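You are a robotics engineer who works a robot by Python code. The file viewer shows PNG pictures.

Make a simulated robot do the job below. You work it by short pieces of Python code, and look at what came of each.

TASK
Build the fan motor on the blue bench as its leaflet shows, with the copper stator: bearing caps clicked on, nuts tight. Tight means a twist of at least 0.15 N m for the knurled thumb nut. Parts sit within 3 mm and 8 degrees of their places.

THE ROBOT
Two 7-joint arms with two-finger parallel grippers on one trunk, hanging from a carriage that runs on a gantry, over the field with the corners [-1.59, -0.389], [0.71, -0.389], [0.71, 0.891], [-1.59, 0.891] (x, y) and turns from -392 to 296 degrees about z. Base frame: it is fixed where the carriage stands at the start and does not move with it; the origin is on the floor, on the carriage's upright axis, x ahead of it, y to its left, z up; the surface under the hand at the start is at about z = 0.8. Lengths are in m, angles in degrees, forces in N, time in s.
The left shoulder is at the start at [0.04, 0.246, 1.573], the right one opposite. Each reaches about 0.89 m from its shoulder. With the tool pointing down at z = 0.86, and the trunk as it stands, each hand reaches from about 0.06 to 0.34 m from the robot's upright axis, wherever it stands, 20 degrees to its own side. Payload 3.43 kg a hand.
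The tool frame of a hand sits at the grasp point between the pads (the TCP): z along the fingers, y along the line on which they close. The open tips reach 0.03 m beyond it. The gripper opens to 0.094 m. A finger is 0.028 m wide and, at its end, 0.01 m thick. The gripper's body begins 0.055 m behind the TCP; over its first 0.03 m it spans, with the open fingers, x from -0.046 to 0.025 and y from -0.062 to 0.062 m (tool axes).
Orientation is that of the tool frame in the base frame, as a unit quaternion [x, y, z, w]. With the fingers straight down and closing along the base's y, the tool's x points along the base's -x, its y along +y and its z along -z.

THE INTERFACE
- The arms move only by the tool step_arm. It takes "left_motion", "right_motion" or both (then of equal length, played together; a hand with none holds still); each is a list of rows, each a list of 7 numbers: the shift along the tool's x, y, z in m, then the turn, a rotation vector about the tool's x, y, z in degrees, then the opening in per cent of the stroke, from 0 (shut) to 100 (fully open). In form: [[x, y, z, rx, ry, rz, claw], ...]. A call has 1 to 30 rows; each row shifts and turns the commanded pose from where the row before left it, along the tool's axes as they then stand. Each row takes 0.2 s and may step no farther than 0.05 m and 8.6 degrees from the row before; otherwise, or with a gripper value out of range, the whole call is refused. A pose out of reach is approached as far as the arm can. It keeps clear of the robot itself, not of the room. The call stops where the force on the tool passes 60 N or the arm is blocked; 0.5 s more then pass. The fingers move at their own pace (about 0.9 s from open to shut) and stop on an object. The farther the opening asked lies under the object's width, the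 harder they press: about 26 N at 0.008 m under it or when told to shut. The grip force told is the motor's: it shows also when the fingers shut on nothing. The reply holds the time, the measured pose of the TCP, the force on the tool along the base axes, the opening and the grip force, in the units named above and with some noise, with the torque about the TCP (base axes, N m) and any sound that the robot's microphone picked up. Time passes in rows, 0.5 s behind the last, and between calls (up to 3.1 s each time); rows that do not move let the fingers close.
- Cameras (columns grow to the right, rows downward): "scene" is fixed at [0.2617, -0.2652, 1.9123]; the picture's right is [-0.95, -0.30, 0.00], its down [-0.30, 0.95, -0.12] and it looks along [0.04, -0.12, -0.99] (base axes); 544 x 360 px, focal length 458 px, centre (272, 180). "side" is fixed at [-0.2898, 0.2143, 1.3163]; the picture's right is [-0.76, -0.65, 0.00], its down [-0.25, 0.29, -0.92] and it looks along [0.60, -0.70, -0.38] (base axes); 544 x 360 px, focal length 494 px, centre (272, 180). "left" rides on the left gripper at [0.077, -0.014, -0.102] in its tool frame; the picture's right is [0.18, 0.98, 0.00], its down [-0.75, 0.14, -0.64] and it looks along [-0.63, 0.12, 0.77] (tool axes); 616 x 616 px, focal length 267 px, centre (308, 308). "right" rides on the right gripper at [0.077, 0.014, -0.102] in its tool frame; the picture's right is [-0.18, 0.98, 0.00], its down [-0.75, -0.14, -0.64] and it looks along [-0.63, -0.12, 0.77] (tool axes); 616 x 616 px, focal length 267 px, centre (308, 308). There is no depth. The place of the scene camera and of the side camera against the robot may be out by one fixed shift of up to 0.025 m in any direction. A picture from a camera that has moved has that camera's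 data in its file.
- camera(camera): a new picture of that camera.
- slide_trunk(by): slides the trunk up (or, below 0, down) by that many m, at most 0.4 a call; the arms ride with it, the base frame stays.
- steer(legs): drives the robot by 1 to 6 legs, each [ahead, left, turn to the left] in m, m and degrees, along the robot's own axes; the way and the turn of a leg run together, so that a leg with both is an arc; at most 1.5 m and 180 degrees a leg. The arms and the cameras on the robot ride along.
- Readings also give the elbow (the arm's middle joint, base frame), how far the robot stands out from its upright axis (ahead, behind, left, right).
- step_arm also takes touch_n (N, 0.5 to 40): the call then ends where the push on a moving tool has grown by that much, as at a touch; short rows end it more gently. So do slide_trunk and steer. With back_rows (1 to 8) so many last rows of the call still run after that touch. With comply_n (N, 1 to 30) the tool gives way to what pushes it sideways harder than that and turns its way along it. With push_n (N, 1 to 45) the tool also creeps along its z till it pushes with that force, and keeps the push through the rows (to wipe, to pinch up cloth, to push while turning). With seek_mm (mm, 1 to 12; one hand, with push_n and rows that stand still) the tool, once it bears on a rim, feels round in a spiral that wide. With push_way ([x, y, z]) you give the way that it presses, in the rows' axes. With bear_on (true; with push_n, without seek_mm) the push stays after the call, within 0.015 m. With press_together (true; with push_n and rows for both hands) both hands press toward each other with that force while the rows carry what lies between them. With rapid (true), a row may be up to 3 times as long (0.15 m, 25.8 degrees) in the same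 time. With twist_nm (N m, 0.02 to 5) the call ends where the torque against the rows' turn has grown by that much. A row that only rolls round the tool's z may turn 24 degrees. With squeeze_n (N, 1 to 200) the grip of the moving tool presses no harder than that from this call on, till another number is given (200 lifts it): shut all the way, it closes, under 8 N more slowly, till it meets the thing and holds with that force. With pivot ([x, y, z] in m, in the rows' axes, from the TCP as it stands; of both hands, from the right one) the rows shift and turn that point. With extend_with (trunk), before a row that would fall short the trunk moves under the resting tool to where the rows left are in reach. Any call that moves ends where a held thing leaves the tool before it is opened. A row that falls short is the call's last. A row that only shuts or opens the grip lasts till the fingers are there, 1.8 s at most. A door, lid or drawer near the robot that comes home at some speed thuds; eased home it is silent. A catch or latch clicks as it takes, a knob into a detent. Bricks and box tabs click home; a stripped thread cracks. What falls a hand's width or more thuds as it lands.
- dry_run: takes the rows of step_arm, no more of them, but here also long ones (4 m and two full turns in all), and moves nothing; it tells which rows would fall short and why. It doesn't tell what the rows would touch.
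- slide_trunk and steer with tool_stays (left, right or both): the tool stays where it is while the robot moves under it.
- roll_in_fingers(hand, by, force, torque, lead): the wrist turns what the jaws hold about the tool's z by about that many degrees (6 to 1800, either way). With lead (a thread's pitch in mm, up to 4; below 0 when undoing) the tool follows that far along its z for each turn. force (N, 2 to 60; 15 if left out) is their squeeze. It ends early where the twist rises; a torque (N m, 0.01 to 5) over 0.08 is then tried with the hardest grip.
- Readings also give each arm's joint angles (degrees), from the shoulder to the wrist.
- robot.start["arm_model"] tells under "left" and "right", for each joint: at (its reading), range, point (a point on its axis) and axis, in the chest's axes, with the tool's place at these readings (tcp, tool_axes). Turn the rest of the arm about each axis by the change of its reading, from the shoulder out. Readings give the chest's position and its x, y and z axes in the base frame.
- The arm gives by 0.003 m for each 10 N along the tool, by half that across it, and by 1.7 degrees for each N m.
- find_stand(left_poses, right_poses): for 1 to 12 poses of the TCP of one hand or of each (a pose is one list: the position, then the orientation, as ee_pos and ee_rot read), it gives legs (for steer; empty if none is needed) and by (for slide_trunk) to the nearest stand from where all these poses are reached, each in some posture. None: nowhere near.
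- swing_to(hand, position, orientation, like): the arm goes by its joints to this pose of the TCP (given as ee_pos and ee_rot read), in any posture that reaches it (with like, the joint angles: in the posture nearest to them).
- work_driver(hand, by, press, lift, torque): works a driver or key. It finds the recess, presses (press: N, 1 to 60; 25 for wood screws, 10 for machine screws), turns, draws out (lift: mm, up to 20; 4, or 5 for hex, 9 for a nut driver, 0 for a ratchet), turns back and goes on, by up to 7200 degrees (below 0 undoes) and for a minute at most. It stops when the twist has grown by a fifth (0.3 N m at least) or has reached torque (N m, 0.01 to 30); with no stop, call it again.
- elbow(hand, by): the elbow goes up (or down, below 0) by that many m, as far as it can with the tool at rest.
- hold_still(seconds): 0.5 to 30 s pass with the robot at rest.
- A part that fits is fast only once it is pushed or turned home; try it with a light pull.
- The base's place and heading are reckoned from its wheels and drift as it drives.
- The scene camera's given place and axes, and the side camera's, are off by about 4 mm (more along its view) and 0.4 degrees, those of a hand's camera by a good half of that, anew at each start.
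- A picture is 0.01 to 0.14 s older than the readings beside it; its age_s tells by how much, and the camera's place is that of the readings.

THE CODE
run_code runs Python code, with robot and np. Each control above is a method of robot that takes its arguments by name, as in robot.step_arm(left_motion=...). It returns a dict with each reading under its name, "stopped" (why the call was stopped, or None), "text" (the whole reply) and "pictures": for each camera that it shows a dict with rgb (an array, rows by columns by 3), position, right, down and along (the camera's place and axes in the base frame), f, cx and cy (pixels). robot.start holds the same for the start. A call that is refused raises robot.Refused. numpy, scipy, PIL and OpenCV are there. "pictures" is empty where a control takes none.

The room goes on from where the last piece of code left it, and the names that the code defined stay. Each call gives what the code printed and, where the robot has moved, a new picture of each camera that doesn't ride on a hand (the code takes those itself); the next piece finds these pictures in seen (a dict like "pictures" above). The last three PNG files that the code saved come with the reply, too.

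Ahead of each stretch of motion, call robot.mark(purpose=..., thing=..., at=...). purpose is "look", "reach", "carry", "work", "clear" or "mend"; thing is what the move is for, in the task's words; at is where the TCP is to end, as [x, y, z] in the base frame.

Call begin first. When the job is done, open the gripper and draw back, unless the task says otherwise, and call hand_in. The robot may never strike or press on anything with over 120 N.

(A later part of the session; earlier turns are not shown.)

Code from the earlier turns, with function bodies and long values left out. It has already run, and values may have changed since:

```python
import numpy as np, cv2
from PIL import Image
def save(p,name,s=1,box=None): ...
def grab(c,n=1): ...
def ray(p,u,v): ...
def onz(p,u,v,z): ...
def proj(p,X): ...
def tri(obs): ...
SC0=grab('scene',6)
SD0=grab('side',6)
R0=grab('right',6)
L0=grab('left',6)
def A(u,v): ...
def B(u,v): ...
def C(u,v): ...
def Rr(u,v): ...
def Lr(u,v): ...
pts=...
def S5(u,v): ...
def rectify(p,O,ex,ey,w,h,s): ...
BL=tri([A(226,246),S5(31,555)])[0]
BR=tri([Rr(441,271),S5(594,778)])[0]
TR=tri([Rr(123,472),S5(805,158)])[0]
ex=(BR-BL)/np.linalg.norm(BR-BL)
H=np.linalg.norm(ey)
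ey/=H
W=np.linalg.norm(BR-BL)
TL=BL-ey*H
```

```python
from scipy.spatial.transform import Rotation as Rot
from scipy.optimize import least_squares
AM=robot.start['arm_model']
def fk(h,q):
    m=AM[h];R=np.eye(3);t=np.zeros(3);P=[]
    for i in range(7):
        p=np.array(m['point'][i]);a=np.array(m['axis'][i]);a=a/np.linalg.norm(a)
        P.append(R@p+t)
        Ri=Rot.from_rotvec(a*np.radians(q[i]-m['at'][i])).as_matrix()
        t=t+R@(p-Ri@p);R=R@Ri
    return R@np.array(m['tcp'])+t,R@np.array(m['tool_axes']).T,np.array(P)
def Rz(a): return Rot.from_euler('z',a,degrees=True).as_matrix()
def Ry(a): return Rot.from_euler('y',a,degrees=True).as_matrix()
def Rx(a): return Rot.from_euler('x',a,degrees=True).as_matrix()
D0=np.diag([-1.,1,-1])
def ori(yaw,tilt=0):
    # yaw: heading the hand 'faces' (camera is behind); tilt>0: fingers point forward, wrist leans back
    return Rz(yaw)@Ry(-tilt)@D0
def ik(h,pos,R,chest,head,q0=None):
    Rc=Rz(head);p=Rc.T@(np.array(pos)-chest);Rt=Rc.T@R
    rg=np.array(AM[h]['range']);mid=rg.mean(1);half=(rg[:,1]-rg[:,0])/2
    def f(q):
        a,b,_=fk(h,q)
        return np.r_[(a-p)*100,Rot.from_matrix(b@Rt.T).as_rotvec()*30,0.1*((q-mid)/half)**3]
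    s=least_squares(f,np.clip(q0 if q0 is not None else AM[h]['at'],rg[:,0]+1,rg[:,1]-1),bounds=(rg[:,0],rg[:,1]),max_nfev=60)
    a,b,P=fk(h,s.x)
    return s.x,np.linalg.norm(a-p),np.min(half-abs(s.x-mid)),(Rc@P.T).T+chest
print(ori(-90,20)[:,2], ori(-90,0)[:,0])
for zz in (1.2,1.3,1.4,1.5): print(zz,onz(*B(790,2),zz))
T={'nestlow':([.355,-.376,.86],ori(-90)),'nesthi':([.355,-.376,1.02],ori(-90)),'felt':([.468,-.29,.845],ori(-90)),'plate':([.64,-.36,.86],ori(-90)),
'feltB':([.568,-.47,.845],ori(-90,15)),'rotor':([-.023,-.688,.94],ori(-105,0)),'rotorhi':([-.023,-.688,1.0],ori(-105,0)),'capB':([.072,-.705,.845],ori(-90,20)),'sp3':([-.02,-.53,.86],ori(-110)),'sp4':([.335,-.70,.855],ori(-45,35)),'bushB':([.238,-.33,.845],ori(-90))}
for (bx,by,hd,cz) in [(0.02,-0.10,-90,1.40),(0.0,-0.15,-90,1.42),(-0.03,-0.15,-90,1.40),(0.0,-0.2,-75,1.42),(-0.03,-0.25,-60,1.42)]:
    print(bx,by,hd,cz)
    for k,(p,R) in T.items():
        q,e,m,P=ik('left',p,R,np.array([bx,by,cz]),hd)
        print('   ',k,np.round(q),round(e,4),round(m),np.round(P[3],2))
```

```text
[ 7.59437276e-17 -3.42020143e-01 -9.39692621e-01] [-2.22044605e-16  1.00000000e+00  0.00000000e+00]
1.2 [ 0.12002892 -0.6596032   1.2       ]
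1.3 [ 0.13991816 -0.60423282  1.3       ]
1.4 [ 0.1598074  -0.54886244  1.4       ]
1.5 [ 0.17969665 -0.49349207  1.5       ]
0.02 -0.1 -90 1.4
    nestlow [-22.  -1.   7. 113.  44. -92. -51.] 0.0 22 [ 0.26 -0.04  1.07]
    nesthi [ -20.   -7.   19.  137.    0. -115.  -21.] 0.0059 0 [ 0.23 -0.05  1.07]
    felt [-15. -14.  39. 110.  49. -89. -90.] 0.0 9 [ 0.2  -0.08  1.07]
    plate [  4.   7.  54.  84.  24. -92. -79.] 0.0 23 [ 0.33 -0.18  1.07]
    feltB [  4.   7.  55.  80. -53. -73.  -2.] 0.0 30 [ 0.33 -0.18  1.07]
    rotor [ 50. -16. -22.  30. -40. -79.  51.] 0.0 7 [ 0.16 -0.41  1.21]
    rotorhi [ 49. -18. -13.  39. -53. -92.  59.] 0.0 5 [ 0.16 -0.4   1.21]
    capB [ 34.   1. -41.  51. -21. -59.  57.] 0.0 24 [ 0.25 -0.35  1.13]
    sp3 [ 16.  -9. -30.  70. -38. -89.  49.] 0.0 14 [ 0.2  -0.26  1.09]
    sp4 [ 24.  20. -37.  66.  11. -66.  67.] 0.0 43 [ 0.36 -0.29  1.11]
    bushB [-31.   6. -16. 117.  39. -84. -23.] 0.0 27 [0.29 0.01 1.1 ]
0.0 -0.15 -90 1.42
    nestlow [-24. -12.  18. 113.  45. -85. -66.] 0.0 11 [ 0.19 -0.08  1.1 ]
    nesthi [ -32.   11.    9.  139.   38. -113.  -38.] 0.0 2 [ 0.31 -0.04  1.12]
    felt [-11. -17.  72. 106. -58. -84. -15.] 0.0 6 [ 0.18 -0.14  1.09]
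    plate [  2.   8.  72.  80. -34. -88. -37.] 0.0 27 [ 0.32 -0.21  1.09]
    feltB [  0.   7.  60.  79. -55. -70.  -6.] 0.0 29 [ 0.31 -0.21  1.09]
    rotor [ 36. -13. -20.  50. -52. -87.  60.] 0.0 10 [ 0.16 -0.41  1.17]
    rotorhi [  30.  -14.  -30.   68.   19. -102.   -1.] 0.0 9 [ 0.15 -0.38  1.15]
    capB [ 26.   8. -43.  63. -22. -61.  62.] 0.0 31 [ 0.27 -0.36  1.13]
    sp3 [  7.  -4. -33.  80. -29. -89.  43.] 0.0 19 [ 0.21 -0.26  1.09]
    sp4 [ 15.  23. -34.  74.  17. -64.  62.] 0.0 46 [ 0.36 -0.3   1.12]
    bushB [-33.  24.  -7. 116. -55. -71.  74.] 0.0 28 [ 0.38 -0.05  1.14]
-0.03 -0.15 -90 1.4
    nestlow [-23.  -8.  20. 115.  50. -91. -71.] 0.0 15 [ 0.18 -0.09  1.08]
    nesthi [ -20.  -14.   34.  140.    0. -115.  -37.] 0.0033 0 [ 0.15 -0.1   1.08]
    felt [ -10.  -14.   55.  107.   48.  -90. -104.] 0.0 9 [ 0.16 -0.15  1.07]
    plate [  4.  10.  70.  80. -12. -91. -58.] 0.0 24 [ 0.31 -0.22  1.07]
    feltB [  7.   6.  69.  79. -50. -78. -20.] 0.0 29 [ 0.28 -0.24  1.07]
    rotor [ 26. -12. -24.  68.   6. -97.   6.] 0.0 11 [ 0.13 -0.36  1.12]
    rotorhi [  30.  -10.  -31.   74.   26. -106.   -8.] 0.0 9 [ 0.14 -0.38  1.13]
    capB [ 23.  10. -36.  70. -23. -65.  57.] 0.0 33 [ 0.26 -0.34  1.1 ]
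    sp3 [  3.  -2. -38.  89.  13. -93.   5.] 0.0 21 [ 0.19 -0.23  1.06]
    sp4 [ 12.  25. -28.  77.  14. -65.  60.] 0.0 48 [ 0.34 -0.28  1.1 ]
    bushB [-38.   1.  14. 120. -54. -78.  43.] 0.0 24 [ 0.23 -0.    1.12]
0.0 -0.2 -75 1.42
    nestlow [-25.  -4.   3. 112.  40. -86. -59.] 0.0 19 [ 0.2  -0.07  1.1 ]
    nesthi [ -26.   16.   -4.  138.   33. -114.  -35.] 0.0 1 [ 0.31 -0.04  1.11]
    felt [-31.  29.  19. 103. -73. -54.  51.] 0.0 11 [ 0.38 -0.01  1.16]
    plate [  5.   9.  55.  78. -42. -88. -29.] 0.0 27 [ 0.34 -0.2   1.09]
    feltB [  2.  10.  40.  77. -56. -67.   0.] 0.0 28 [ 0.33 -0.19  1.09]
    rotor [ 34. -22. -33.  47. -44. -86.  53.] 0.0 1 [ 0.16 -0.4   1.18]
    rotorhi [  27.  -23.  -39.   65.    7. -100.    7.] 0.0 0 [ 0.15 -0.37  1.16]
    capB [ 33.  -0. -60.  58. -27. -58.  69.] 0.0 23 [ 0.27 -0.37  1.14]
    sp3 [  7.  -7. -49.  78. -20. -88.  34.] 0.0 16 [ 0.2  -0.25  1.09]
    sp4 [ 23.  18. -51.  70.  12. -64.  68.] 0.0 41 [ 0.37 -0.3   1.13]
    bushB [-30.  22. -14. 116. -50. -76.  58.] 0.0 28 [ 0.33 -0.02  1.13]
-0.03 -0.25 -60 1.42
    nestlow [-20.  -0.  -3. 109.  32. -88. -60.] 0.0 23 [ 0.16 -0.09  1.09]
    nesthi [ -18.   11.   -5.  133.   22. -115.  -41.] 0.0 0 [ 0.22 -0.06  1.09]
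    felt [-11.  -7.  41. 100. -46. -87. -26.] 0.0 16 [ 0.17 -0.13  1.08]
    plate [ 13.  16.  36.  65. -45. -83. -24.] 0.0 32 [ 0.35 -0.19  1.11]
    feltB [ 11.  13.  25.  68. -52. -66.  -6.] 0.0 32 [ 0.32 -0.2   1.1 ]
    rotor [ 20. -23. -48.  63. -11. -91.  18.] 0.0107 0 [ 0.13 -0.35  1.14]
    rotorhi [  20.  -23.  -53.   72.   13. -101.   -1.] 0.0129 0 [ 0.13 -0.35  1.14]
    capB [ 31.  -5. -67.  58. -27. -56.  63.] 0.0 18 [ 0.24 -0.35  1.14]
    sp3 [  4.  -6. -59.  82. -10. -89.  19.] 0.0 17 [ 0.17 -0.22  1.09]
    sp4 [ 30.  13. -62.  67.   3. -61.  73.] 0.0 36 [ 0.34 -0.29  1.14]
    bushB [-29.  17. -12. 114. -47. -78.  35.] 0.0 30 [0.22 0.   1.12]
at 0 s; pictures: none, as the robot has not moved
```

```python
T={'nestlow':([.355,-.376,.86],ori(-90)),'nesthi':([.355,-.376,1.03],ori(-90)),'nutnear':([.323,-.344,.96],ori(-90)),'felt':([.468,-.29,.845],ori(-90)),'plate':([.64,-.36,.86],ori(-90)),'platehi':([.64,-.36,.96],ori(-90)),
'feltB':([.568,-.47,.845],ori(-90,15)),'rotor':([-.023,-.688,.94],ori(-100,0)),'rotorhi':([-.023,-.66,1.0],ori(-100,0)),'capB':([.072,-.705,.845],ori(-90,20)),'sp3':([-.02,-.53,.86],ori(-100)),'sp4':([.335,-.70,.855],ori(-45,35)),'bushB':([.238,-.33,.845],ori(-90)),'nut4hi':([.148,-.374,.96],ori(-90))}
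for (bx,by,hd,cz) in [(-0.10,-0.10,-90,1.42),(-0.10,-0.10,-90,1.38),(-0.10,-0.12,-80,1.40),(-0.08,-0.05,-100,1.40),(-0.06,-0.09,-90,1.42)]:
    print(bx,by,hd,cz)
    for k,(p,R) in T.items():
        q,e,m,P=ik('left',p,R,np.array([bx,by,cz]),hd)
        print('   ',k,np.round(q),round(e,4),round(m),np.round(P[3],2))
ql=lambda R:list(Rot.from_matrix(R).as_quat())
r=robot.find_stand(left_poses=[list(p)+ql(R) for k,(p,R) in list(T.items())[:12]])
print(r['text'] if isinstance(r,dict) else r)
```

```text
-0.1 -0.1 -90 1.42
    nestlow [ -9.  -6.  32. 101.  41. -90. -73.] 0.0 17 [ 0.13 -0.11  1.08]
    nesthi [  -7.   -7.   41.  126.    0. -115.  -42.] 0.0064 0 [ 0.13 -0.12  1.08]
    nutnear [ -23.    3.   21.  123.   40. -106.  -58.] 0.0 9 [ 0.17 -0.03  1.1 ]
    felt [ -3.  -2.  72.  90. -45. -87. -26.] 0.0 21 [ 0.17 -0.13  1.08]
    plate [  9.  30.  63.  49. -27. -79. -39.] 0.0 36 [ 0.34 -0.2   1.15]
    platehi [ 12.  24.  65.  72.  -5. -98. -62.] 0.0 17 [ 0.31 -0.21  1.13]
    feltB [ 13.  21.  60.  54. -35. -68. -28.] 0.0 44 [ 0.29 -0.22  1.13]
    rotor [ 38.  -6. -11.  50. -44. -88.  46.] 0.0 17 [ 0.1  -0.37  1.17]
    rotorhi [  29.   -7.  -24.   74.   25. -104.  -10.] 0.0 11 [ 0.09 -0.33  1.14]
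    capB [ 28.  10. -30.  56. -24. -56.  49.] 0.0 33 [ 0.19 -0.32  1.14]
    sp3 [  8.  -2. -18.  81. -35. -89.  43.] 0.0 21 [ 0.13 -0.21  1.09]
    sp4 [ 23.  26. -27.  58.  -0. -54.  68.] 0.0 49 [ 0.28 -0.29  1.14]
    bushB [-25.  -7.  30. 110. -53. -82.  22.] 0.0 16 [ 0.12 -0.02  1.1 ]
    nut4hi [ -24.   16.  -15.  128.   36. -104.  -14.] 0.0 11 [ 0.23 -0.04  1.11]
-0.1 -0.1 -90 1.38
    nestlow [-13.  -1.  27. 107.  41. -97. -68.] 0.0 18 [ 0.15 -0.09  1.04]
    nesthi [  -8.   -7.   41.  131.    0. -115.  -41.] 0.0235 0 [ 0.12 -0.12  1.04]
    nutnear [ -23.    5.   23.  129.   35. -113.  -53.] 0.0 2 [ 0.19 -0.03  1.06]
    felt [ -5.  -3.  55.  99.  35. -95. -90.] 0.0 20 [ 0.16 -0.13  1.04]
    plate [ 10.  27.  66.  58. -31. -87. -38.] 0.0 28 [ 0.33 -0.2   1.1 ]
    platehi [  12.   25.   63.   77.   -0. -104.  -66.] 0.0 11 [ 0.31 -0.21  1.09]
    feltB [ 15.  17.  65.  64. -35. -78. -32.] 0.0 37 [ 0.27 -0.23  1.08]
    rotor [ 32.  -9. -16.  64.   5. -98.   3.] 0.0 14 [ 0.08 -0.34  1.11]
    rotorhi [  31.   -6.  -25.   78.   24. -110.   -9.] 0.0 5 [ 0.1  -0.34  1.11]
    capB [ 26.  10. -24.  65. -27. -64.  48.] 0.0 33 [ 0.19 -0.31  1.09]
    sp3 [  6.  -1. -29.  90.  24. -96.  -5.] 0.0 19 [ 0.13 -0.2   1.05]
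    sp4 [ 21.  28. -23.  67.  -2. -61.  67.] 0.0 51 [ 0.29 -0.27  1.1 ]
    bushB [-28.  -5.   9. 118.  49. -90. -58.] 0.0 18 [ 0.12 -0.01  1.07]
    nut4hi [ -22.   18.  -15.  134.   32. -110.  -10.] 0.0 5 [ 0.25 -0.04  1.07]
-0.1 -0.12 -80 1.4
    nestlow [ -9.  -0.  18. 102.  38. -94. -66.] 0.0 21 [ 0.15 -0.09  1.06]
    nesthi [  -7.   -4.   28.  126.    0. -115.  -38.] 0.0154 0 [ 0.14 -0.11  1.06]
    nutnear [ -19.    7.   12.  124.   33. -110.  -50.] 0.0 5 [ 0.18 -0.03  1.07]
    felt [ -3.  -2.  44.  94.  33. -91. -87.] 0.0 21 [ 0.16 -0.12  1.06]
    plate [ 22.  22.  49.  53.  22. -83. -84.] 0.0 32 [ 0.32 -0.22  1.12]
    platehi [  18.   22.   51.   72.   -4. -100.  -61.] 0.0 15 [ 0.32 -0.2   1.12]
    feltB [ 19.  18.  49.  56. -33. -71. -29.] 0.0 41 [ 0.29 -0.21  1.11]
    rotor [ 44. -14. -19.  41. -48. -85.  51.] 0.0 9 [ 0.1  -0.38  1.18]
    rotorhi [  32.  -14.  -31.   69.   23. -104.  -10.] 0.0 9 [ 0.09 -0.32  1.14]
    capB [ 35.   4. -40.  52. -28. -55.  53.] 0.0 27 [ 0.19 -0.32  1.13]
    sp3 [  8.  -5. -32.  83.  -1. -92.  13.] 0.0 18 [ 0.12 -0.2   1.07]
    sp4 [ 32.  22. -40.  56.  -5. -55.  73.] 0.0 45 [ 0.29 -0.29  1.14]
    bushB [-25.  -3.   1. 113.  42. -87. -54.] 0.0 20 [ 0.12 -0.01  1.08]
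    nut4hi [ -17.   17.  -23.  128.   29. -108.  -10.] 0.0 7 [ 0.23 -0.03  1.08]
-0.08 -0.05 -100 1.4
    nestlow [-10.  -4.  36. 104.  43. -94. -70.] 0.0 19 [ 0.15 -0.09  1.06]
    nesthi [  -7.   -8.   49.  129.    0. -115.  -39.] 0.0149 0 [ 0.14 -0.11  1.06]
    nutnear [ -24.    2.   28.  126.   40. -110.  -53.] 0.0 5 [ 0.2  -0.03  1.08]
    felt [ -3.  -4.  65.  96.  37. -91. -92.] 0.0 19 [ 0.16 -0.13  1.06]
    plate [  4.  29.  75.  55. -32. -83. -35.] 0.0 32 [ 0.34 -0.19  1.12]
    platehi [   7.   25.   72.   76.    3. -102.  -67.] 0.0 13 [ 0.31 -0.21  1.11]
    feltB [  4.  27.  63.  55. -52. -64.  -5.] 0.0 32 [ 0.33 -0.2   1.11]
    rotor [ 37.  -3.  -2.  54. -29. -92.  33.] 0.0 20 [ 0.1  -0.35  1.15]
    rotorhi [  32.   -2.  -15.   73.   23. -106.   -8.] 0.0 9 [ 0.1  -0.33  1.13]
    capB [ 28.  15. -21.  57. -27. -58.  52.] 0.0 38 [ 0.2  -0.32  1.12]
    sp3 [  7.  -2. -16.  85.  13. -92.   3.] 0.0 21 [ 0.12 -0.2   1.07]
    sp4 [ 18.  28. -14.  61.   2. -58.  64.] 0.0 51 [ 0.28 -0.28  1.12]
    bushB [-24. -12.  18. 114.  48. -86. -60.] 0.0 11 [ 0.12 -0.01  1.08]
    nut4hi [ -24.   14.   -8.  130.   34. -108.  -10.] 0.0 7 [ 0.25 -0.04  1.09]
-0.06 -0.09 -90 1.42
    nestlow [-12.  -6.  24. 103.  41. -90. -66.] 0.0 17 [ 0.17 -0.09  1.08]
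    nesthi [ -11.   -7.   34.  129.    0. -115.  -34.] 0.0056 0 [ 0.16 -0.09  1.08]
    nutnear [ -25.    5.   13.  126.   40. -105.  -49.] 0.0 10 [ 0.22 -0.01  1.1 ]
    felt [ -5.  -6.  68.  95. -48. -87. -20.] 0.0 17 [ 0.18 -0.11  1.08]
    plate [  8.  21.  63.  62. -19. -84. -46.] 0.0 31 [ 0.33 -0.19  1.12]
    platehi [   9.   18.   61.   80.    2. -101.  -64.] 0.0 14 [ 0.32 -0.2   1.11]
    feltB [ 11.  16.  58.  63. -36. -70. -24.] 0.0 39 [ 0.3  -0.21  1.11]
    rotor [ 45.  -9. -18.  38. -45. -81.  53.] 0.0 14 [ 0.13 -0.39  1.21]
    rotorhi [  32.  -11.  -24.   67.   20. -101.   -4.] 0.0 12 [ 0.11 -0.33  1.15]
    capB [ 34.   8. -37.  50. -25. -54.  56.] 0.0 31 [ 0.21 -0.34  1.15]
    sp3 [ 13.  -3. -22.  74. -42. -87.  54.] 0.0 20 [ 0.16 -0.24  1.1 ]
    sp4 [ 25.  23. -32.  57.   2. -57.  70.] 0.0 46 [ 0.31 -0.29  1.14]
    bushB [-27.  -3.  20. 111. -50. -81.  31.] 0.0 20 [ 0.18 -0.    1.1 ]
    nut4hi [ -19.   17.  -23.  127.   32. -104.   -4.] 0.0 11 [ 0.28 -0.05  1.1 ]
legs: [[0.0, -0.3, 0.0], [0.0, 0.0, -90.0]]
by: -0.1
at 0 s; pictures: scene, side
```

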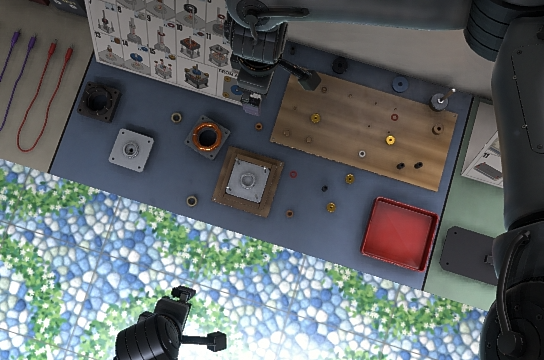

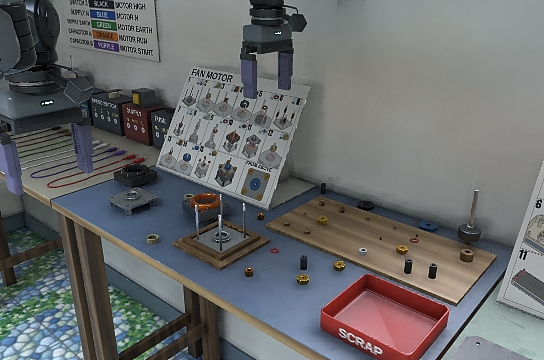

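```python
from scipy.spatial.transform import Slerp
from scipy.interpolate import PchipInterpolator
ST={'r':robot.start}
LOG=[]
def pose(h='left',r=None):
    r=r or ST['r']; return np.array(r[h+'_ee_pos']),Rot.from_quat(r[h+'_ee_rot']).as_matrix()
CMD={h:pose(h) for h in ('left','right')}; CLAW={'left':100.,'right':100.}
def plan(wps,h='left',v=0.045,w=7.5,n=None,start=None,rad=0.03,ease=True):
    """wps: list of (pos,R or None,claw or None). Rounded corners, eased ends. returns rows, poses"""
    p0,R0_=start or CMD[h]
    P=[np.array(p0,float)];Rs=[R0_];Cs=[CLAW[h]]
    for wp in wps:
        P.append(np.array(wp[0],float)); Rs.append(wp[1] if len(wp)>1 and wp[1] is not None else Rs[-1]); Cs.append(wp[2] if len(wp)>2 and wp[2] is not None else Cs[-1])
    P=np.array(P);RR=Rot.from_matrix(np.array(Rs))
    d=np.linalg.norm(np.diff(P,axis=0),axis=1)
    seg=np.maximum(np.maximum(d/v,np.degrees((RR[:-1].inv()*RR[1:]).magnitude())/w),1e-3)
    s=np.r_[0,np.cumsum(seg)]
    def at(t):
        p=np.array([np.interp(t,s,P[:,k]) for k in range(3)])
        for i in range(1,len(P)-1):
            if min(d[i-1],d[i])<1e-5: continue
            r_=min(rad,0.45*d[i-1],0.45*d[i]); a=r_/d[i-1]*seg[i-1]; b=r_/d[i]*seg[i]
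            if s[i]-a<t<s[i]+b:
                u=(t-s[i]+a)/(a+b)
                A_=P[i]+(P[i-1]-P[i])*r_/d[i-1];B_=P[i]+(P[i+1]-P[i])*r_/d[i]
                p=(1-u)**2*A_+2*u*(1-u)*P[i]+u*u*B_
        return p
    sl=Slerp(s,RR)
    N=n or (int(np.ceil(s[-1]))+(2 if ease and s[-1]>1.0 else 0))
    while True:
        wt=np.ones(N)
        if ease and N>=3: wt[0]=0.5;wt[-1]=0.35; 
        if ease and N>=5: wt[-2]=0.8
        t=np.minimum(np.cumsum(wt)/wt.sum()*s[-1],s[-1])
        rows=[];ps=[];pp,Rp=P[0],Rs[0];ok=True
        for ti in t:
            p=at(ti);R=sl(ti).as_matrix()
            dp=Rp.T@(p-pp);dr=np.degrees(Rot.from_matrix(Rp.T@R).as_rotvec())
            if np.linalg.norm(dp)>0.0495 or np.linalg.norm(dr)>8.5: ok=False
            rows.append([float(x) for x in np.r_[dp,dr,np.interp(ti,s,Cs)]]);ps.append((p,R));pp,Rp=p,R
        if ok: return rows,ps
        N+=1
def brief(r,h='left'):
    p,R=pose(h,r);e=np.degrees(Rot.from_matrix(R@CMD[h][1].T).as_rotvec())
    print('t',r['time'],'pos',p,'err mm',np.round((p-CMD[h][0])*1e3,1),'deg',np.round(e,2),'F',r[h+'_wrist_force'],'T',r[h+'_ft_torque'],'open',r[h+'_opening'],'grip',r[h+'_grasp_force'],'q',r[h+'_joint angles'],'stopped:',r['stopped'])
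    keys=('time','left_','right_','trunk travel','robot x','stands out','chest')
    for l in r['text'].split('\n'):
        if l and not l.startswith(keys): print('   >',l)
def send(rows,ps=None,h='left',**kw):
    for i in range(0,len(rows),30):
        r=robot.step_arm(**{h+'_motion':rows[i:i+30]},**kw);ST['r']=r;LOG.append(r['text'])
        if r['stopped']: break
    CLAW[h]=rows[-1][6]
    if r['stopped'] or ps is None or 'push_n' in kw or 'comply_n' in kw: CMD[h]=pose(h,r)
    else: CMD[h]=ps[-1]
    brief(r,h);return r
def dry(rows,h='left'):
    r=robot.dry_run(**{h+'_motion':rows[:30]});print('dry:',len(rows),r['text'])
rowsR,psR=plan([([0.27,-0.30,1.21],ori(0,25))],'right')
rowsL,psL=plan([([0.37,-0.10,1.06],ori(-60))],'left')
n=max(len(rowsR),len(rowsL))
rowsR,psR=plan([([0.27,-0.30,1.21],ori(0,25))],'right',n=n)
rowsL,psL=plan([([0.37,-0.10,1.06],ori(-60))],'left',n=n)
print(robot.dry_run(left_motion=rowsL,right_motion=rowsR)['text'])
for (bx,by,hd,cz) in [(-0.08,-0.13,-90,1.46)]:
    for k,(p,R) in T.items():
        q,e,m,P=ik('left',p,R,np.array([bx,by,cz]),hd)
        print('   ',k,np.round(q),round(e,4),round(m),np.round(P[3],2))
```

```text
left hand would fall short: row 1, 2, 3, 4, 5, 6, 7, 8, 9, 10 (row 1: the arm would meet the robot's body; short by 0.002 m and 3.0 degrees; another posture of the arm reaches the last pose; with extend_with the robot looks for a place from which the rows are in reach)
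right hand would fall short: row 10, 11 (row 10: joint 4 at its end (1 is at the shoulder); short by 0.021 m and 2.0 degrees; the last pose is in reach with the trunk moved by 0.05 m; with extend_with the robot looks for a place from which the rows are in reach)
    nestlow [-15.  -2.  43.  96. -55. -79.  12.] 0.0 21 [ 0.18 -0.1   1.13]
    nesthi [ -22.    4.   25.  126.   36. -111.  -55.] 0.0 4 [ 0.2  -0.07  1.14]
    nutnear [-27.  -3.  19. 121.  49. -98. -68.] 0.0 17 [ 0.16 -0.04  1.14]
    felt [-13.   1.  65.  86. -54. -75. -11.] 0.0 24 [ 0.2  -0.11  1.13]
    plate [  6.  25.  65.  51. -18. -76. -50.] 0.0 39 [ 0.33 -0.21  1.17]
    platehi [  8.  19.  65.  74.   7. -94. -74.] 0.0 21 [ 0.3  -0.23  1.15]
    feltB [  5.  23.  53.  52. -43. -57. -15.] 0.0 41 [ 0.32 -0.22  1.16]
    rotor [ 35.  -5. -18.  49. -47. -81.  55.] 0.0 18 [ 0.13 -0.39  1.2 ]
    rotorhi [  23.   -7.  -25.   75.   22. -100.   -6.] 0.0 15 [ 0.11 -0.33  1.16]
    capB [ 25.   9. -33.  55. -16. -53.  46.] 0.0 32 [ 0.2  -0.33  1.16]
    sp3 [ 10.   3. -28.  75. -46. -80.  62.] 0.0 26 [ 0.17 -0.26  1.13]
    sp4 [ 20.  25. -30.  57.   4. -51.  69.] 0.0 48 [ 0.29 -0.3   1.17]
    bushB [-32.  25.   2. 105. -52. -62.  61.] 0.0 32 [ 0.31 -0.03  1.18]
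    nut4hi [-28.  15. -20. 125.  41. -95. -16.] 0.0 19 [ 0.25 -0.04  1.16]
at 0 s; pictures: scene, side
```

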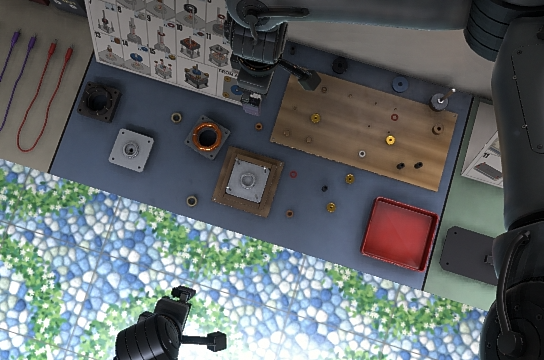

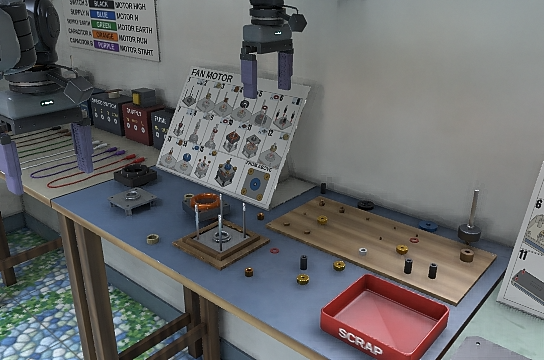

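```python
rowsR,psR=plan([([0.30,-0.31,1.18],ori(0,20))],'right')
d=robot.dry_run(right_motion=rowsR);print(d['text'], d.keys())
if 'short' not in d['text']:
    robot.mark(purpose='clear',thing='right hand, away from the bench and wall',at=[0.30,-0.31,1.18])
    r=send(rowsR,psR,'right')
    print(r['text'])
```

```text
every row is in reach dict_keys(['stopped', 'text', 'every row is in reach', 'pictures'])
t 2.1 pos [ 0.3006 -0.3112  1.1805] err mm [ 0.6 -1.2  0.5] deg [ 0.21 -0.15  0.15] F [0.2, -0.3, -0.8] T [0.0, -0.03, -0.03] open 0.0937 grip 0.1 q [2.2, 75.8, -32.4, 139.1, -62.3, -46.2, 128.9] stopped: None
   > right joints allow a turn about the tool's z of: [40.0, -300.0]
time: 2.1
left_ee_pos: [0.3848, -0.0725, 1.0568]
left_ee_rot: [0.0, 1.0, 0.0, 0.001]
left_wrist_force: [0.0, -0.6, -0.3]
left_ft_torque: [0.02, -0.02, 0.01]
left_opening: 0.0939
left_grasp_force: 0.0
left_joint angles: [9.7, -9.0, -40.7, 81.1, -5.6, -94.4, 47.2]
left_elbow: [0.1209, 0.1729, 1.2496]
right_ee_pos: [0.3006, -0.3112, 1.1805]
right_ee_rot: [-0.001, 0.985, 0.002, 0.175]
right_wrist_force: [0.2, -0.3, -0.8]
right_ft_torque: [0.0, -0.03, -0.03]
right_opening: 0.0937
right_grasp_force: 0.1
right_joint angles: [2.2, 75.8, -32.4, 139.1, -62.3, -46.2, 128.9]
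right_elbow: [0.0704, -0.5689, 1.4744]
right joints allow a turn about the tool's z of: [40.0, -300.0]
trunk travel left (down, up): [-0.726, 0.055]
robot x, y, heading: [0.0011, -0.0005, -0.2]
stands out: [0.44, 0.094, 0.312, 0.648]
chest position: [-0.0012, 0.0007, 1.5722]
chest axes: [[1.0, 0.0, 0.0], [0.0, 1.0, 0.0], [0.0, 0.0, 1.0]]
at 2 s; pictures: scene, side
```

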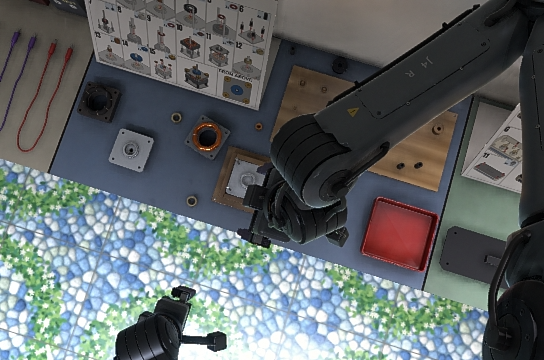

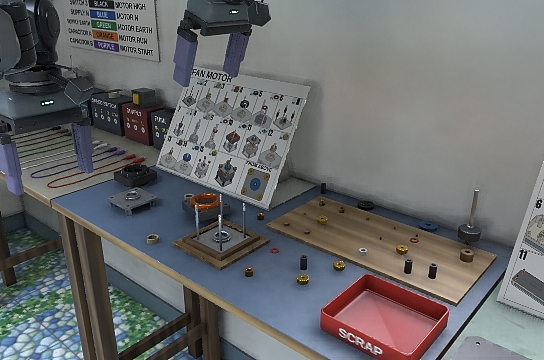

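```python
R1=grab('right',4);SC1=grab('scene',6);SD1=grab('side',6)
robot.mark(purpose='reach',thing='felt ring (stand facing the blue bench)',at=[-0.15,-0.515,1.057])
th=np.radians(-90);V=np.array([[np.sin(th),-(1-np.cos(th))],[1-np.cos(th),np.sin(th)]])/th
al=np.linalg.solve(V,[-0.08,-0.13]);print(al)
r=robot.steer(legs=[[float(al[0]),float(al[1]),-89.8]]);ST['r']=r;print(r['text'])
CMD={h:pose(h) for h in ('left','right')}
L1=grab('left',4);save(L1,'l.png',1.5)
save(rectify(SC1,TL-0.01*ex-0.01*ey,ex,ey,W+.02,H+.02,2500),'b.png')
```

```text
[ 0.03926991 -0.16493361]
time: 6.3
left_ee_pos: [-0.1409, -0.5146, 1.0565]
left_ee_rot: [0.699, 0.715, -0.001, 0.0]
left_wrist_force: [0.0, -0.1, -0.1]
left_ft_torque: [0.01, 0.04, -0.01]
left_opening: 0.0939
left_grasp_force: 0.0
left_joint angles: [9.7, -9.0, -40.7, 81.1, -5.6, -94.4, 47.2]
left_elbow: [0.0999, -0.2448, 1.253]
right_ee_pos: [-0.3807, -0.4352, 1.1793]
right_ee_rot: [0.688, 0.704, -0.12, 0.126]
right_wrist_force: [0.0, 0.4, -0.2]
right_ft_torque: [-0.01, -0.01, 0.02]
right_opening: 0.0937
right_grasp_force: 0.0
right_joint angles: [2.2, 76.0, -32.4, 139.1, -62.3, -46.0, 129.0]
right_elbow: [-0.6438, -0.21, 1.4789]
trunk travel left (down, up): [-0.726, 0.055]
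robot x, y, heading: [-0.0781, -0.1272, -88.8]
stands out: [0.44, 0.094, 0.312, 0.648]
chest position: [-0.0762, -0.1289, 1.573]
chest axes: [[0.0219, -0.9998, 0.0001], [0.9998, 0.0219, 0.0001], [-0.0001, 0.0001, 1.0]]
at 6 s; pictures: scene, side, l.png, b.png
```

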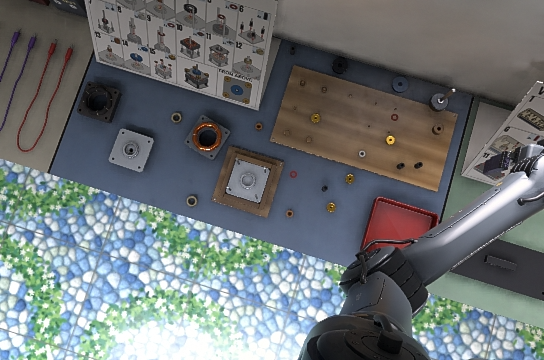

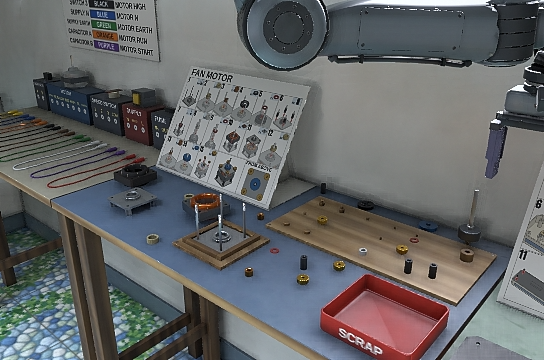

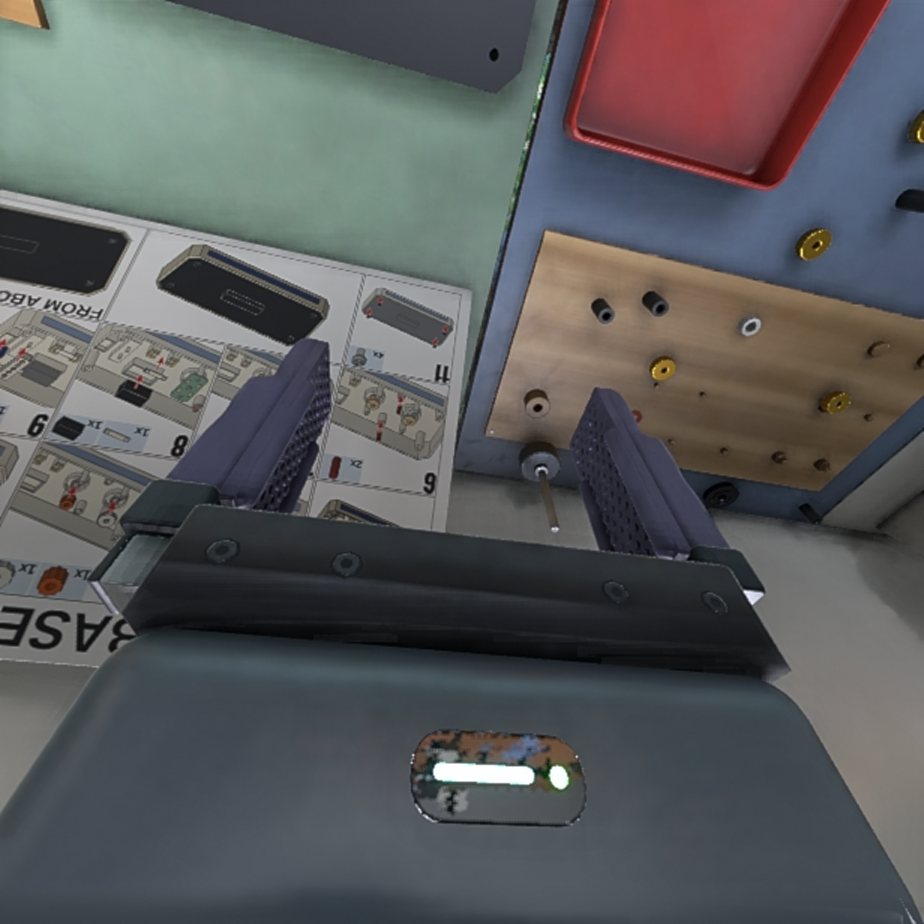

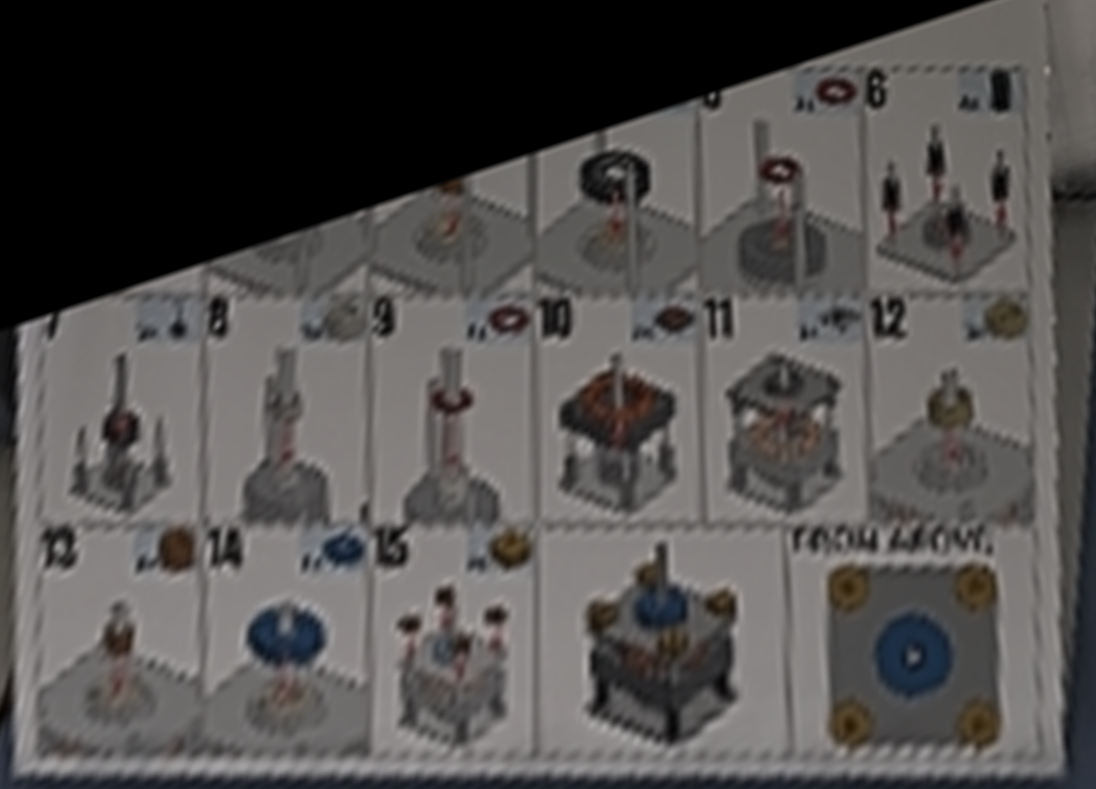

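```python
L1=grab('left',8)
rows,ps=plan([([0.15,-0.49,1.04],ori(-90))])
d=robot.dry_run(left_motion=rows);print(d['text'])
robot.mark(purpose='reach',thing='felt ring',at=[0.468,-0.29,0.85])
if 'short' not in d['text']:
    send(rows,ps);L2=grab('left',8);save(L2,'l2.png',1.5)
    rows,ps=plan([([0.37,-0.39,1.04],ori(-90))])
    d=robot.dry_run(left_motion=rows);print(d['text'])
    if 'short' not in d['text']:
        send(rows,ps);L3=grab('left',8);save(L3,'l3.png',1.5)
```

```text
every row is in reach
t 8.6 pos [ 0.1498 -0.4893  1.0423] err mm [-0.2  0.7  2.3] deg [ 0.08 -0.08  0.08] F [-0.3, 0.2, -0.3] T [0.0, 0.01, -0.01] open 0.0939 grip 0.0 q [-11.1, -1.1, -0.1, 105.4, -15.5, -94.7, 14.2] stopped: None
   > left joints allow a turn about the tool's z of: [150.0, -220.0]
every row is in reach
t 10.5 pos [ 0.3701 -0.3886  1.0415] err mm [0.1 1.4 1.5] deg [ 0.08 -0.08  0.08] F [0.4, 0.1, -0.2] T [0.0, 0.02, 0.03] open 0.0939 grip 0.0 q [-9.2, -12.2, 46.6, 108.9, -23.4, -94.1, -25.6] stopped: None
   > left joints allow a turn about the tool's z of: [180.0, -260.0]
at 11 s; pictures: scene, side, l2.png, l3.png
```

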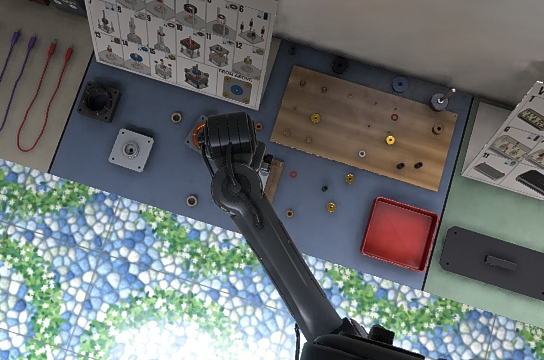

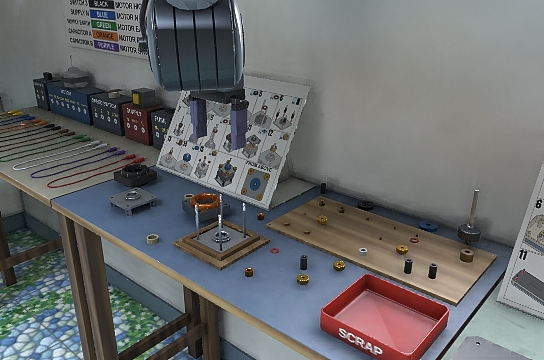

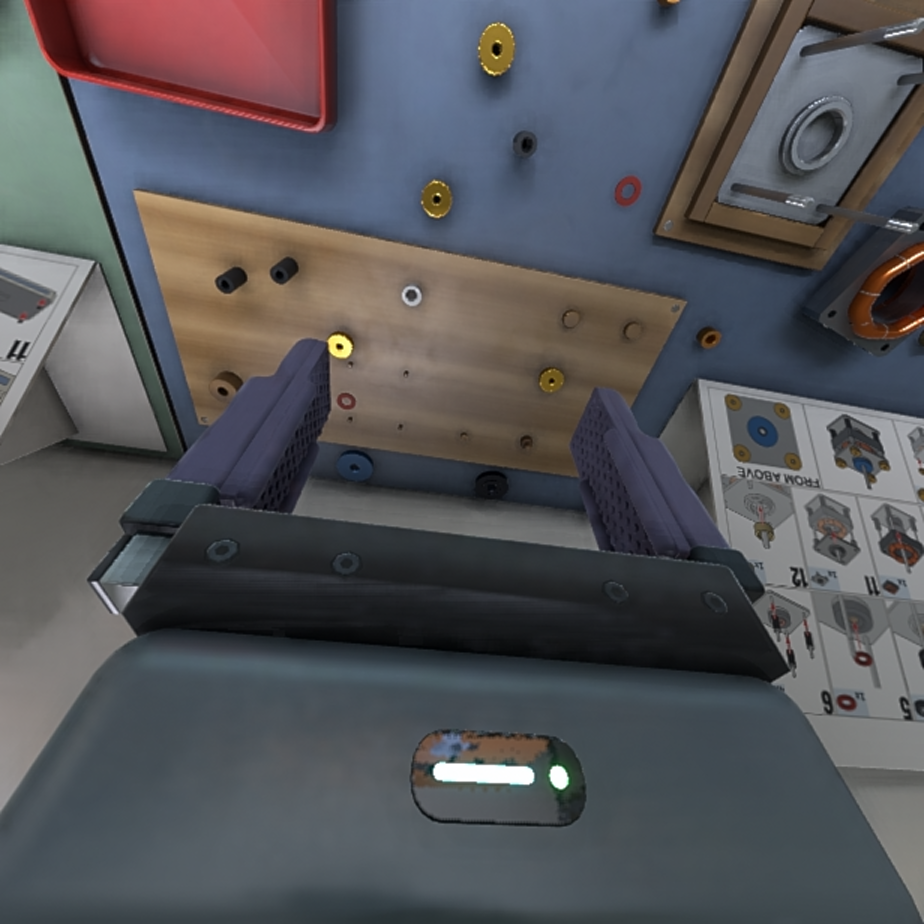

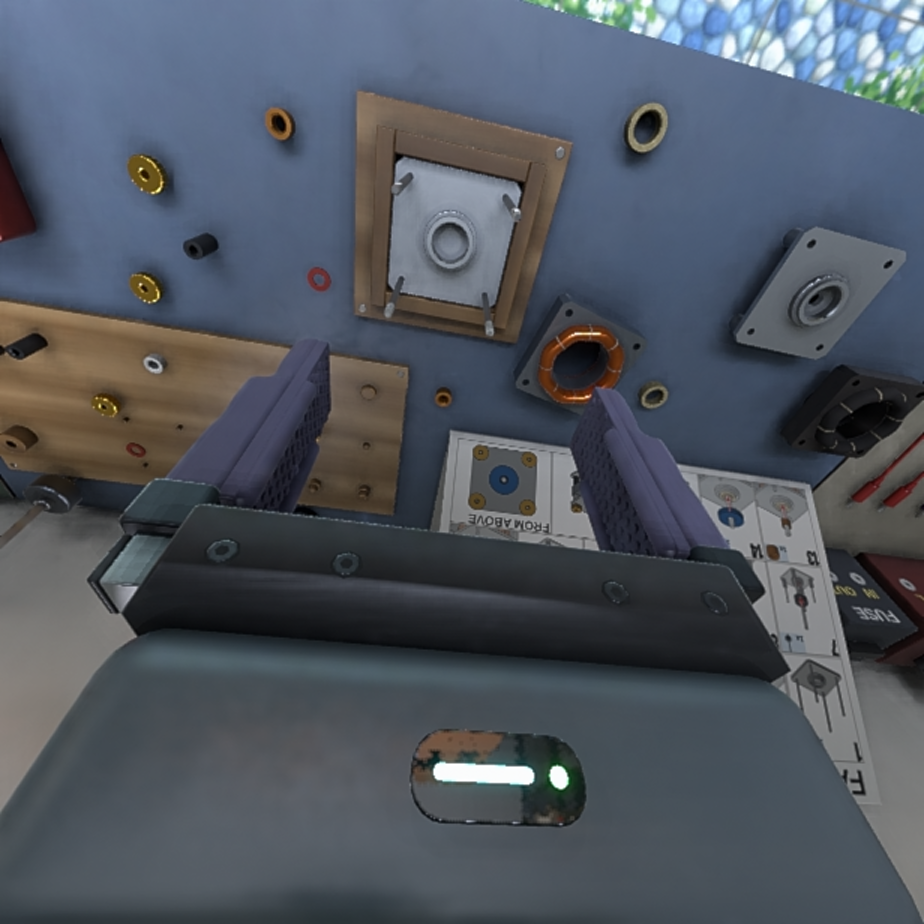

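```python
from scipy.ndimage import map_coordinates, gaussian_filter, gaussian_filter1d
# nominal camera-in-tool
def camR(p): return np.array([p['right'],p['down'],p['along']]).T
Ln=grab('left',4); pt,Rt=pose('left')
print('cam in tool',Rt.T@(Ln['position']-pt),'\n',Rt.T@camR(Ln))
for i in range(3):
    q=robot.camera(camera='left');print(q.keys(),q['pictures']['left']['position'],q['pictures']['left']['along'])
def ortho(p,c,half,s=8000,up=None):
    c=np.array(c,float);n=int(2*half*s)
    # view as seen by robot: right = -x, up = -y  (so down=+y)
    uu,vv=np.meshgrid((np.arange(n)+.5)/s-half,(np.arange(n)+.5)/s-half)
    X=c+np.stack([-uu,vv,0*uu],-1)
    q=proj(p,X).astype(np.float32)
    return cv2.remap(p['rgb'],q[...,0],q[...,1],cv2.INTER_CUBIC)
def crop(p,X,half=30,s=6,circ=(),pts=(),gain=1.0):
    c=proj(p,X) if len(X)==3 else np.array(X)
    u0,v0=int(round(c[0]))-half,int(round(c[1]))-half
    M=np.array([[s,0,(-u0+.5)*s-.5],[0,s,(-v0+.5)*s-.5]],float)
    a=cv2.warpAffine(p['rgb'],M,(2*half*s,2*half*s),flags=cv2.INTER_CUBIC)
    if gain!=1: a=(255*(a/255.)**(1/gain)).astype(np.uint8)
    a=np.ascontiguousarray(a)
    for cc in circ:
        q=proj(p,circle(*cc,n=36))*s+M[:,2]
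        for x,y in q: cv2.circle(a,(int(round(x*8)),int(round(y*8))),8,(0,255,0),-1,cv2.LINE_AA,3)
    for X in pts:
        x,y=proj(p,X)*s+M[:,2];cv2.drawMarker(a,(int(round(x)),int(round(y))),(255,0,255),cv2.MARKER_CROSS,9,1)
    cv2.putText(a,f'{u0},{v0} x{s}',(2,12),cv2.FONT_HERSHEY_SIMPLEX,0.4,(255,255,0),1)
    return a
def circle(c,r,R=None,n=72):
    t=np.arange(n)*2*np.pi/n;X=np.stack([r*np.cos(t),r*np.sin(t),0*t],-1)
    if R is not None: X=X@R.T
    return np.array(c)+X
def sheet(ims,name,cols=3):
    h=max(i.shape[0] for i in ims);w=max(i.shape[1] for i in ims)
    rows_=(len(ims)+cols-1)//cols;S=np.zeros((rows_*h,cols*w,3),np.uint8)
    for k,i in enumerate(ims): S[k//cols*h:k//cols*h+i.shape[0],k%cols*w:k%cols*w+i.shape[1]]=i
    Image.fromarray(S).save(name)
def V(p,u,v): return (p,(u+.5)/1.5-.5,(v+.5)/1.5-.5)
obs={'nut1':[V(L1,835,401),V(L2,552,380)],'nut2':[V(L1,662,368),V(L2,340,346),V(L3,104,405)],'nut3':[V(L1,815,244),V(L2,436,199),V(L3,145,287)],'nut4':[V(L2,496,48),V(L3,144,174)],
'white':[V(L1,752,326),V(L2,412,295),V(L3,152,364)],'redA':[V(L2,628,190),V(L3,319,279)],'redB':[V(L2,346,401),V(L3,135,450)],'sp1':[V(L2,526,144),V(L3,193,248)],
'sp2':[V(L1,660,308),V(L2,281,274)],'sp3':[V(L1,606,316),V(L2,225,285)],'bushA':[V(L2,712,339),V(L3,443,399)],'pocket':[V(L2,820,136),V(L3,449,243)],
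'scr1':[V(L2,668,225),V(L3,362,309)],'scr2':[V(L2,676,308),V(L3,401,373)],'capK':[V(L1,722,497),V(L2,491,486)],'rotor_top':[V(L1,555,529),V(L3,-22,562)],'holder':[V(L1,538,407),V(L2,222,390),V(L3,13,443)]}
P0={}
for k,o in obs.items():
    X,e=tri(o);P0[k]=X;print(k,np.round(X,4),e, np.round(X-tri(pts[k][:2])[0],4) if k in pts else '')
sheet([crop(L3,P0['pocket'],65,5),crop(L3,V(L3,646,127)[1:],32,10),crop(L3,V(L3,280,124)[1:],32,10),crop(L2,P0['pocket'],65,5)],'a.png',2)
```

```text
cam in tool [ 0.07686386 -0.01274581 -0.10300967] 
 [[ 1.83711794e-01 -7.52991292e-01 -6.31751520e-01]
 [ 9.82961599e-01  1.40843091e-01  1.18024645e-01]
 [ 1.49804518e-04 -6.42765617e-01  7.66076165e-01]]
dict_keys(['stopped', 'text', 'taken', 'pictures']) [ 0.3571 -0.3119  1.1446] [ 0.12   -0.6305 -0.7668]
dict_keys(['stopped', 'text', 'taken', 'pictures']) [ 0.3571 -0.3119  1.1446] [ 0.12   -0.6305 -0.7668]
dict_keys(['stopped', 'text', 'taken', 'pictures']) [ 0.3571 -0.3119  1.1446] [ 0.12   -0.6305 -0.7668]
nut1 [ 0.2523 -0.5693  0.8148] [array([-0.3,  0.9]), array([ 0.1, -0.9])] [ 0.006  -0.0015 -0.0221]
nut2 [ 0.063  -0.5708  0.8192] [array([0.1, 1.3]), array([-0.4, -0.4]), array([ 0.2, -0.9])] [ 0.0029 -0.0004 -0.0159]
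nut3 [ 0.1284 -0.4528  0.812 ] [array([-0.6,  1.2]), array([ 0.3, -0.2]), array([-0.6, -0.9])] [ 0.0031 -0.0001 -0.0165]
nut4 [ 0.1518 -0.3745  0.8139] [array([0.2, 1.1]), array([-0.5, -0.8])] [ 0.0033 -0.0004 -0.0148]
white [ 0.1189 -0.5185  0.8181] [array([-0.1,  1. ]), array([-0.1, -0.1]), array([-0.1, -0.9])] [ 0.0037  0.0004 -0.0142]
redA [ 0.2613 -0.4244  0.8025] [array([0.1, 1.1]), array([-0.3, -0.9])] [ 0.004  -0.0003 -0.0161]
redB [ 0.0677 -0.6302  0.813 ] [array([0.2, 0.6]), array([-0.2, -0.6])] [ 0.0045  0.     -0.0119]
sp1 [ 0.1797 -0.4128  0.8248] [array([0.1, 0.5]), array([-0.2, -0.4])] [ 0.0031 -0.001  -0.0185]
sp2 [ 0.0248 -0.5166  0.8323] [array([-0.1,  0.3]), array([-0. , -0.3])] [ 0.0033 -0.0011 -0.0166]
sp3 [-0.0157 -0.5313  0.834 ] [array([-0.1,  0.5]), array([-0.1, -0.5])] [ 0.0028 -0.0021 -0.0151]
bushA [ 0.376  -0.5097  0.813 ] [array([0.1, 0.7]), array([-0.1, -0.6])] [ 0.0049  0.0004 -0.0147]
pocket [ 0.3596 -0.3754  0.8222] [array([-0.2,  1.5]), array([-0.3, -1.2])] [ 0.0044  0.0002 -0.0147]
scr1 [ 0.2971 -0.4389  0.8097] [array([0.1, 1.5]), array([-0.4, -1.2])] 
scr2 [ 0.3341 -0.4921  0.809 ] [array([0.1, 0.7]), array([-0.1, -0.6])] 
capK [ 0.2302 -0.7156  0.809 ] [array([-0., -0.]), array([0., 0.])] [ 0.0026  0.0018 -0.0156]
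rotor_top [-0.0174 -0.6901  0.9244] [array([-0. , -0.5]), array([-0.1,  0.4])] [ 0.0053 -0.0014 -0.0148]
holder [-0.0386 -0.6307  0.8251] [array([-0.1,  0.7]), array([0.7, 0.4]), array([-0.9, -1. ])] [ 0.0032 -0.0017 -0.0157]
at 11 s; pictures: a.png
```

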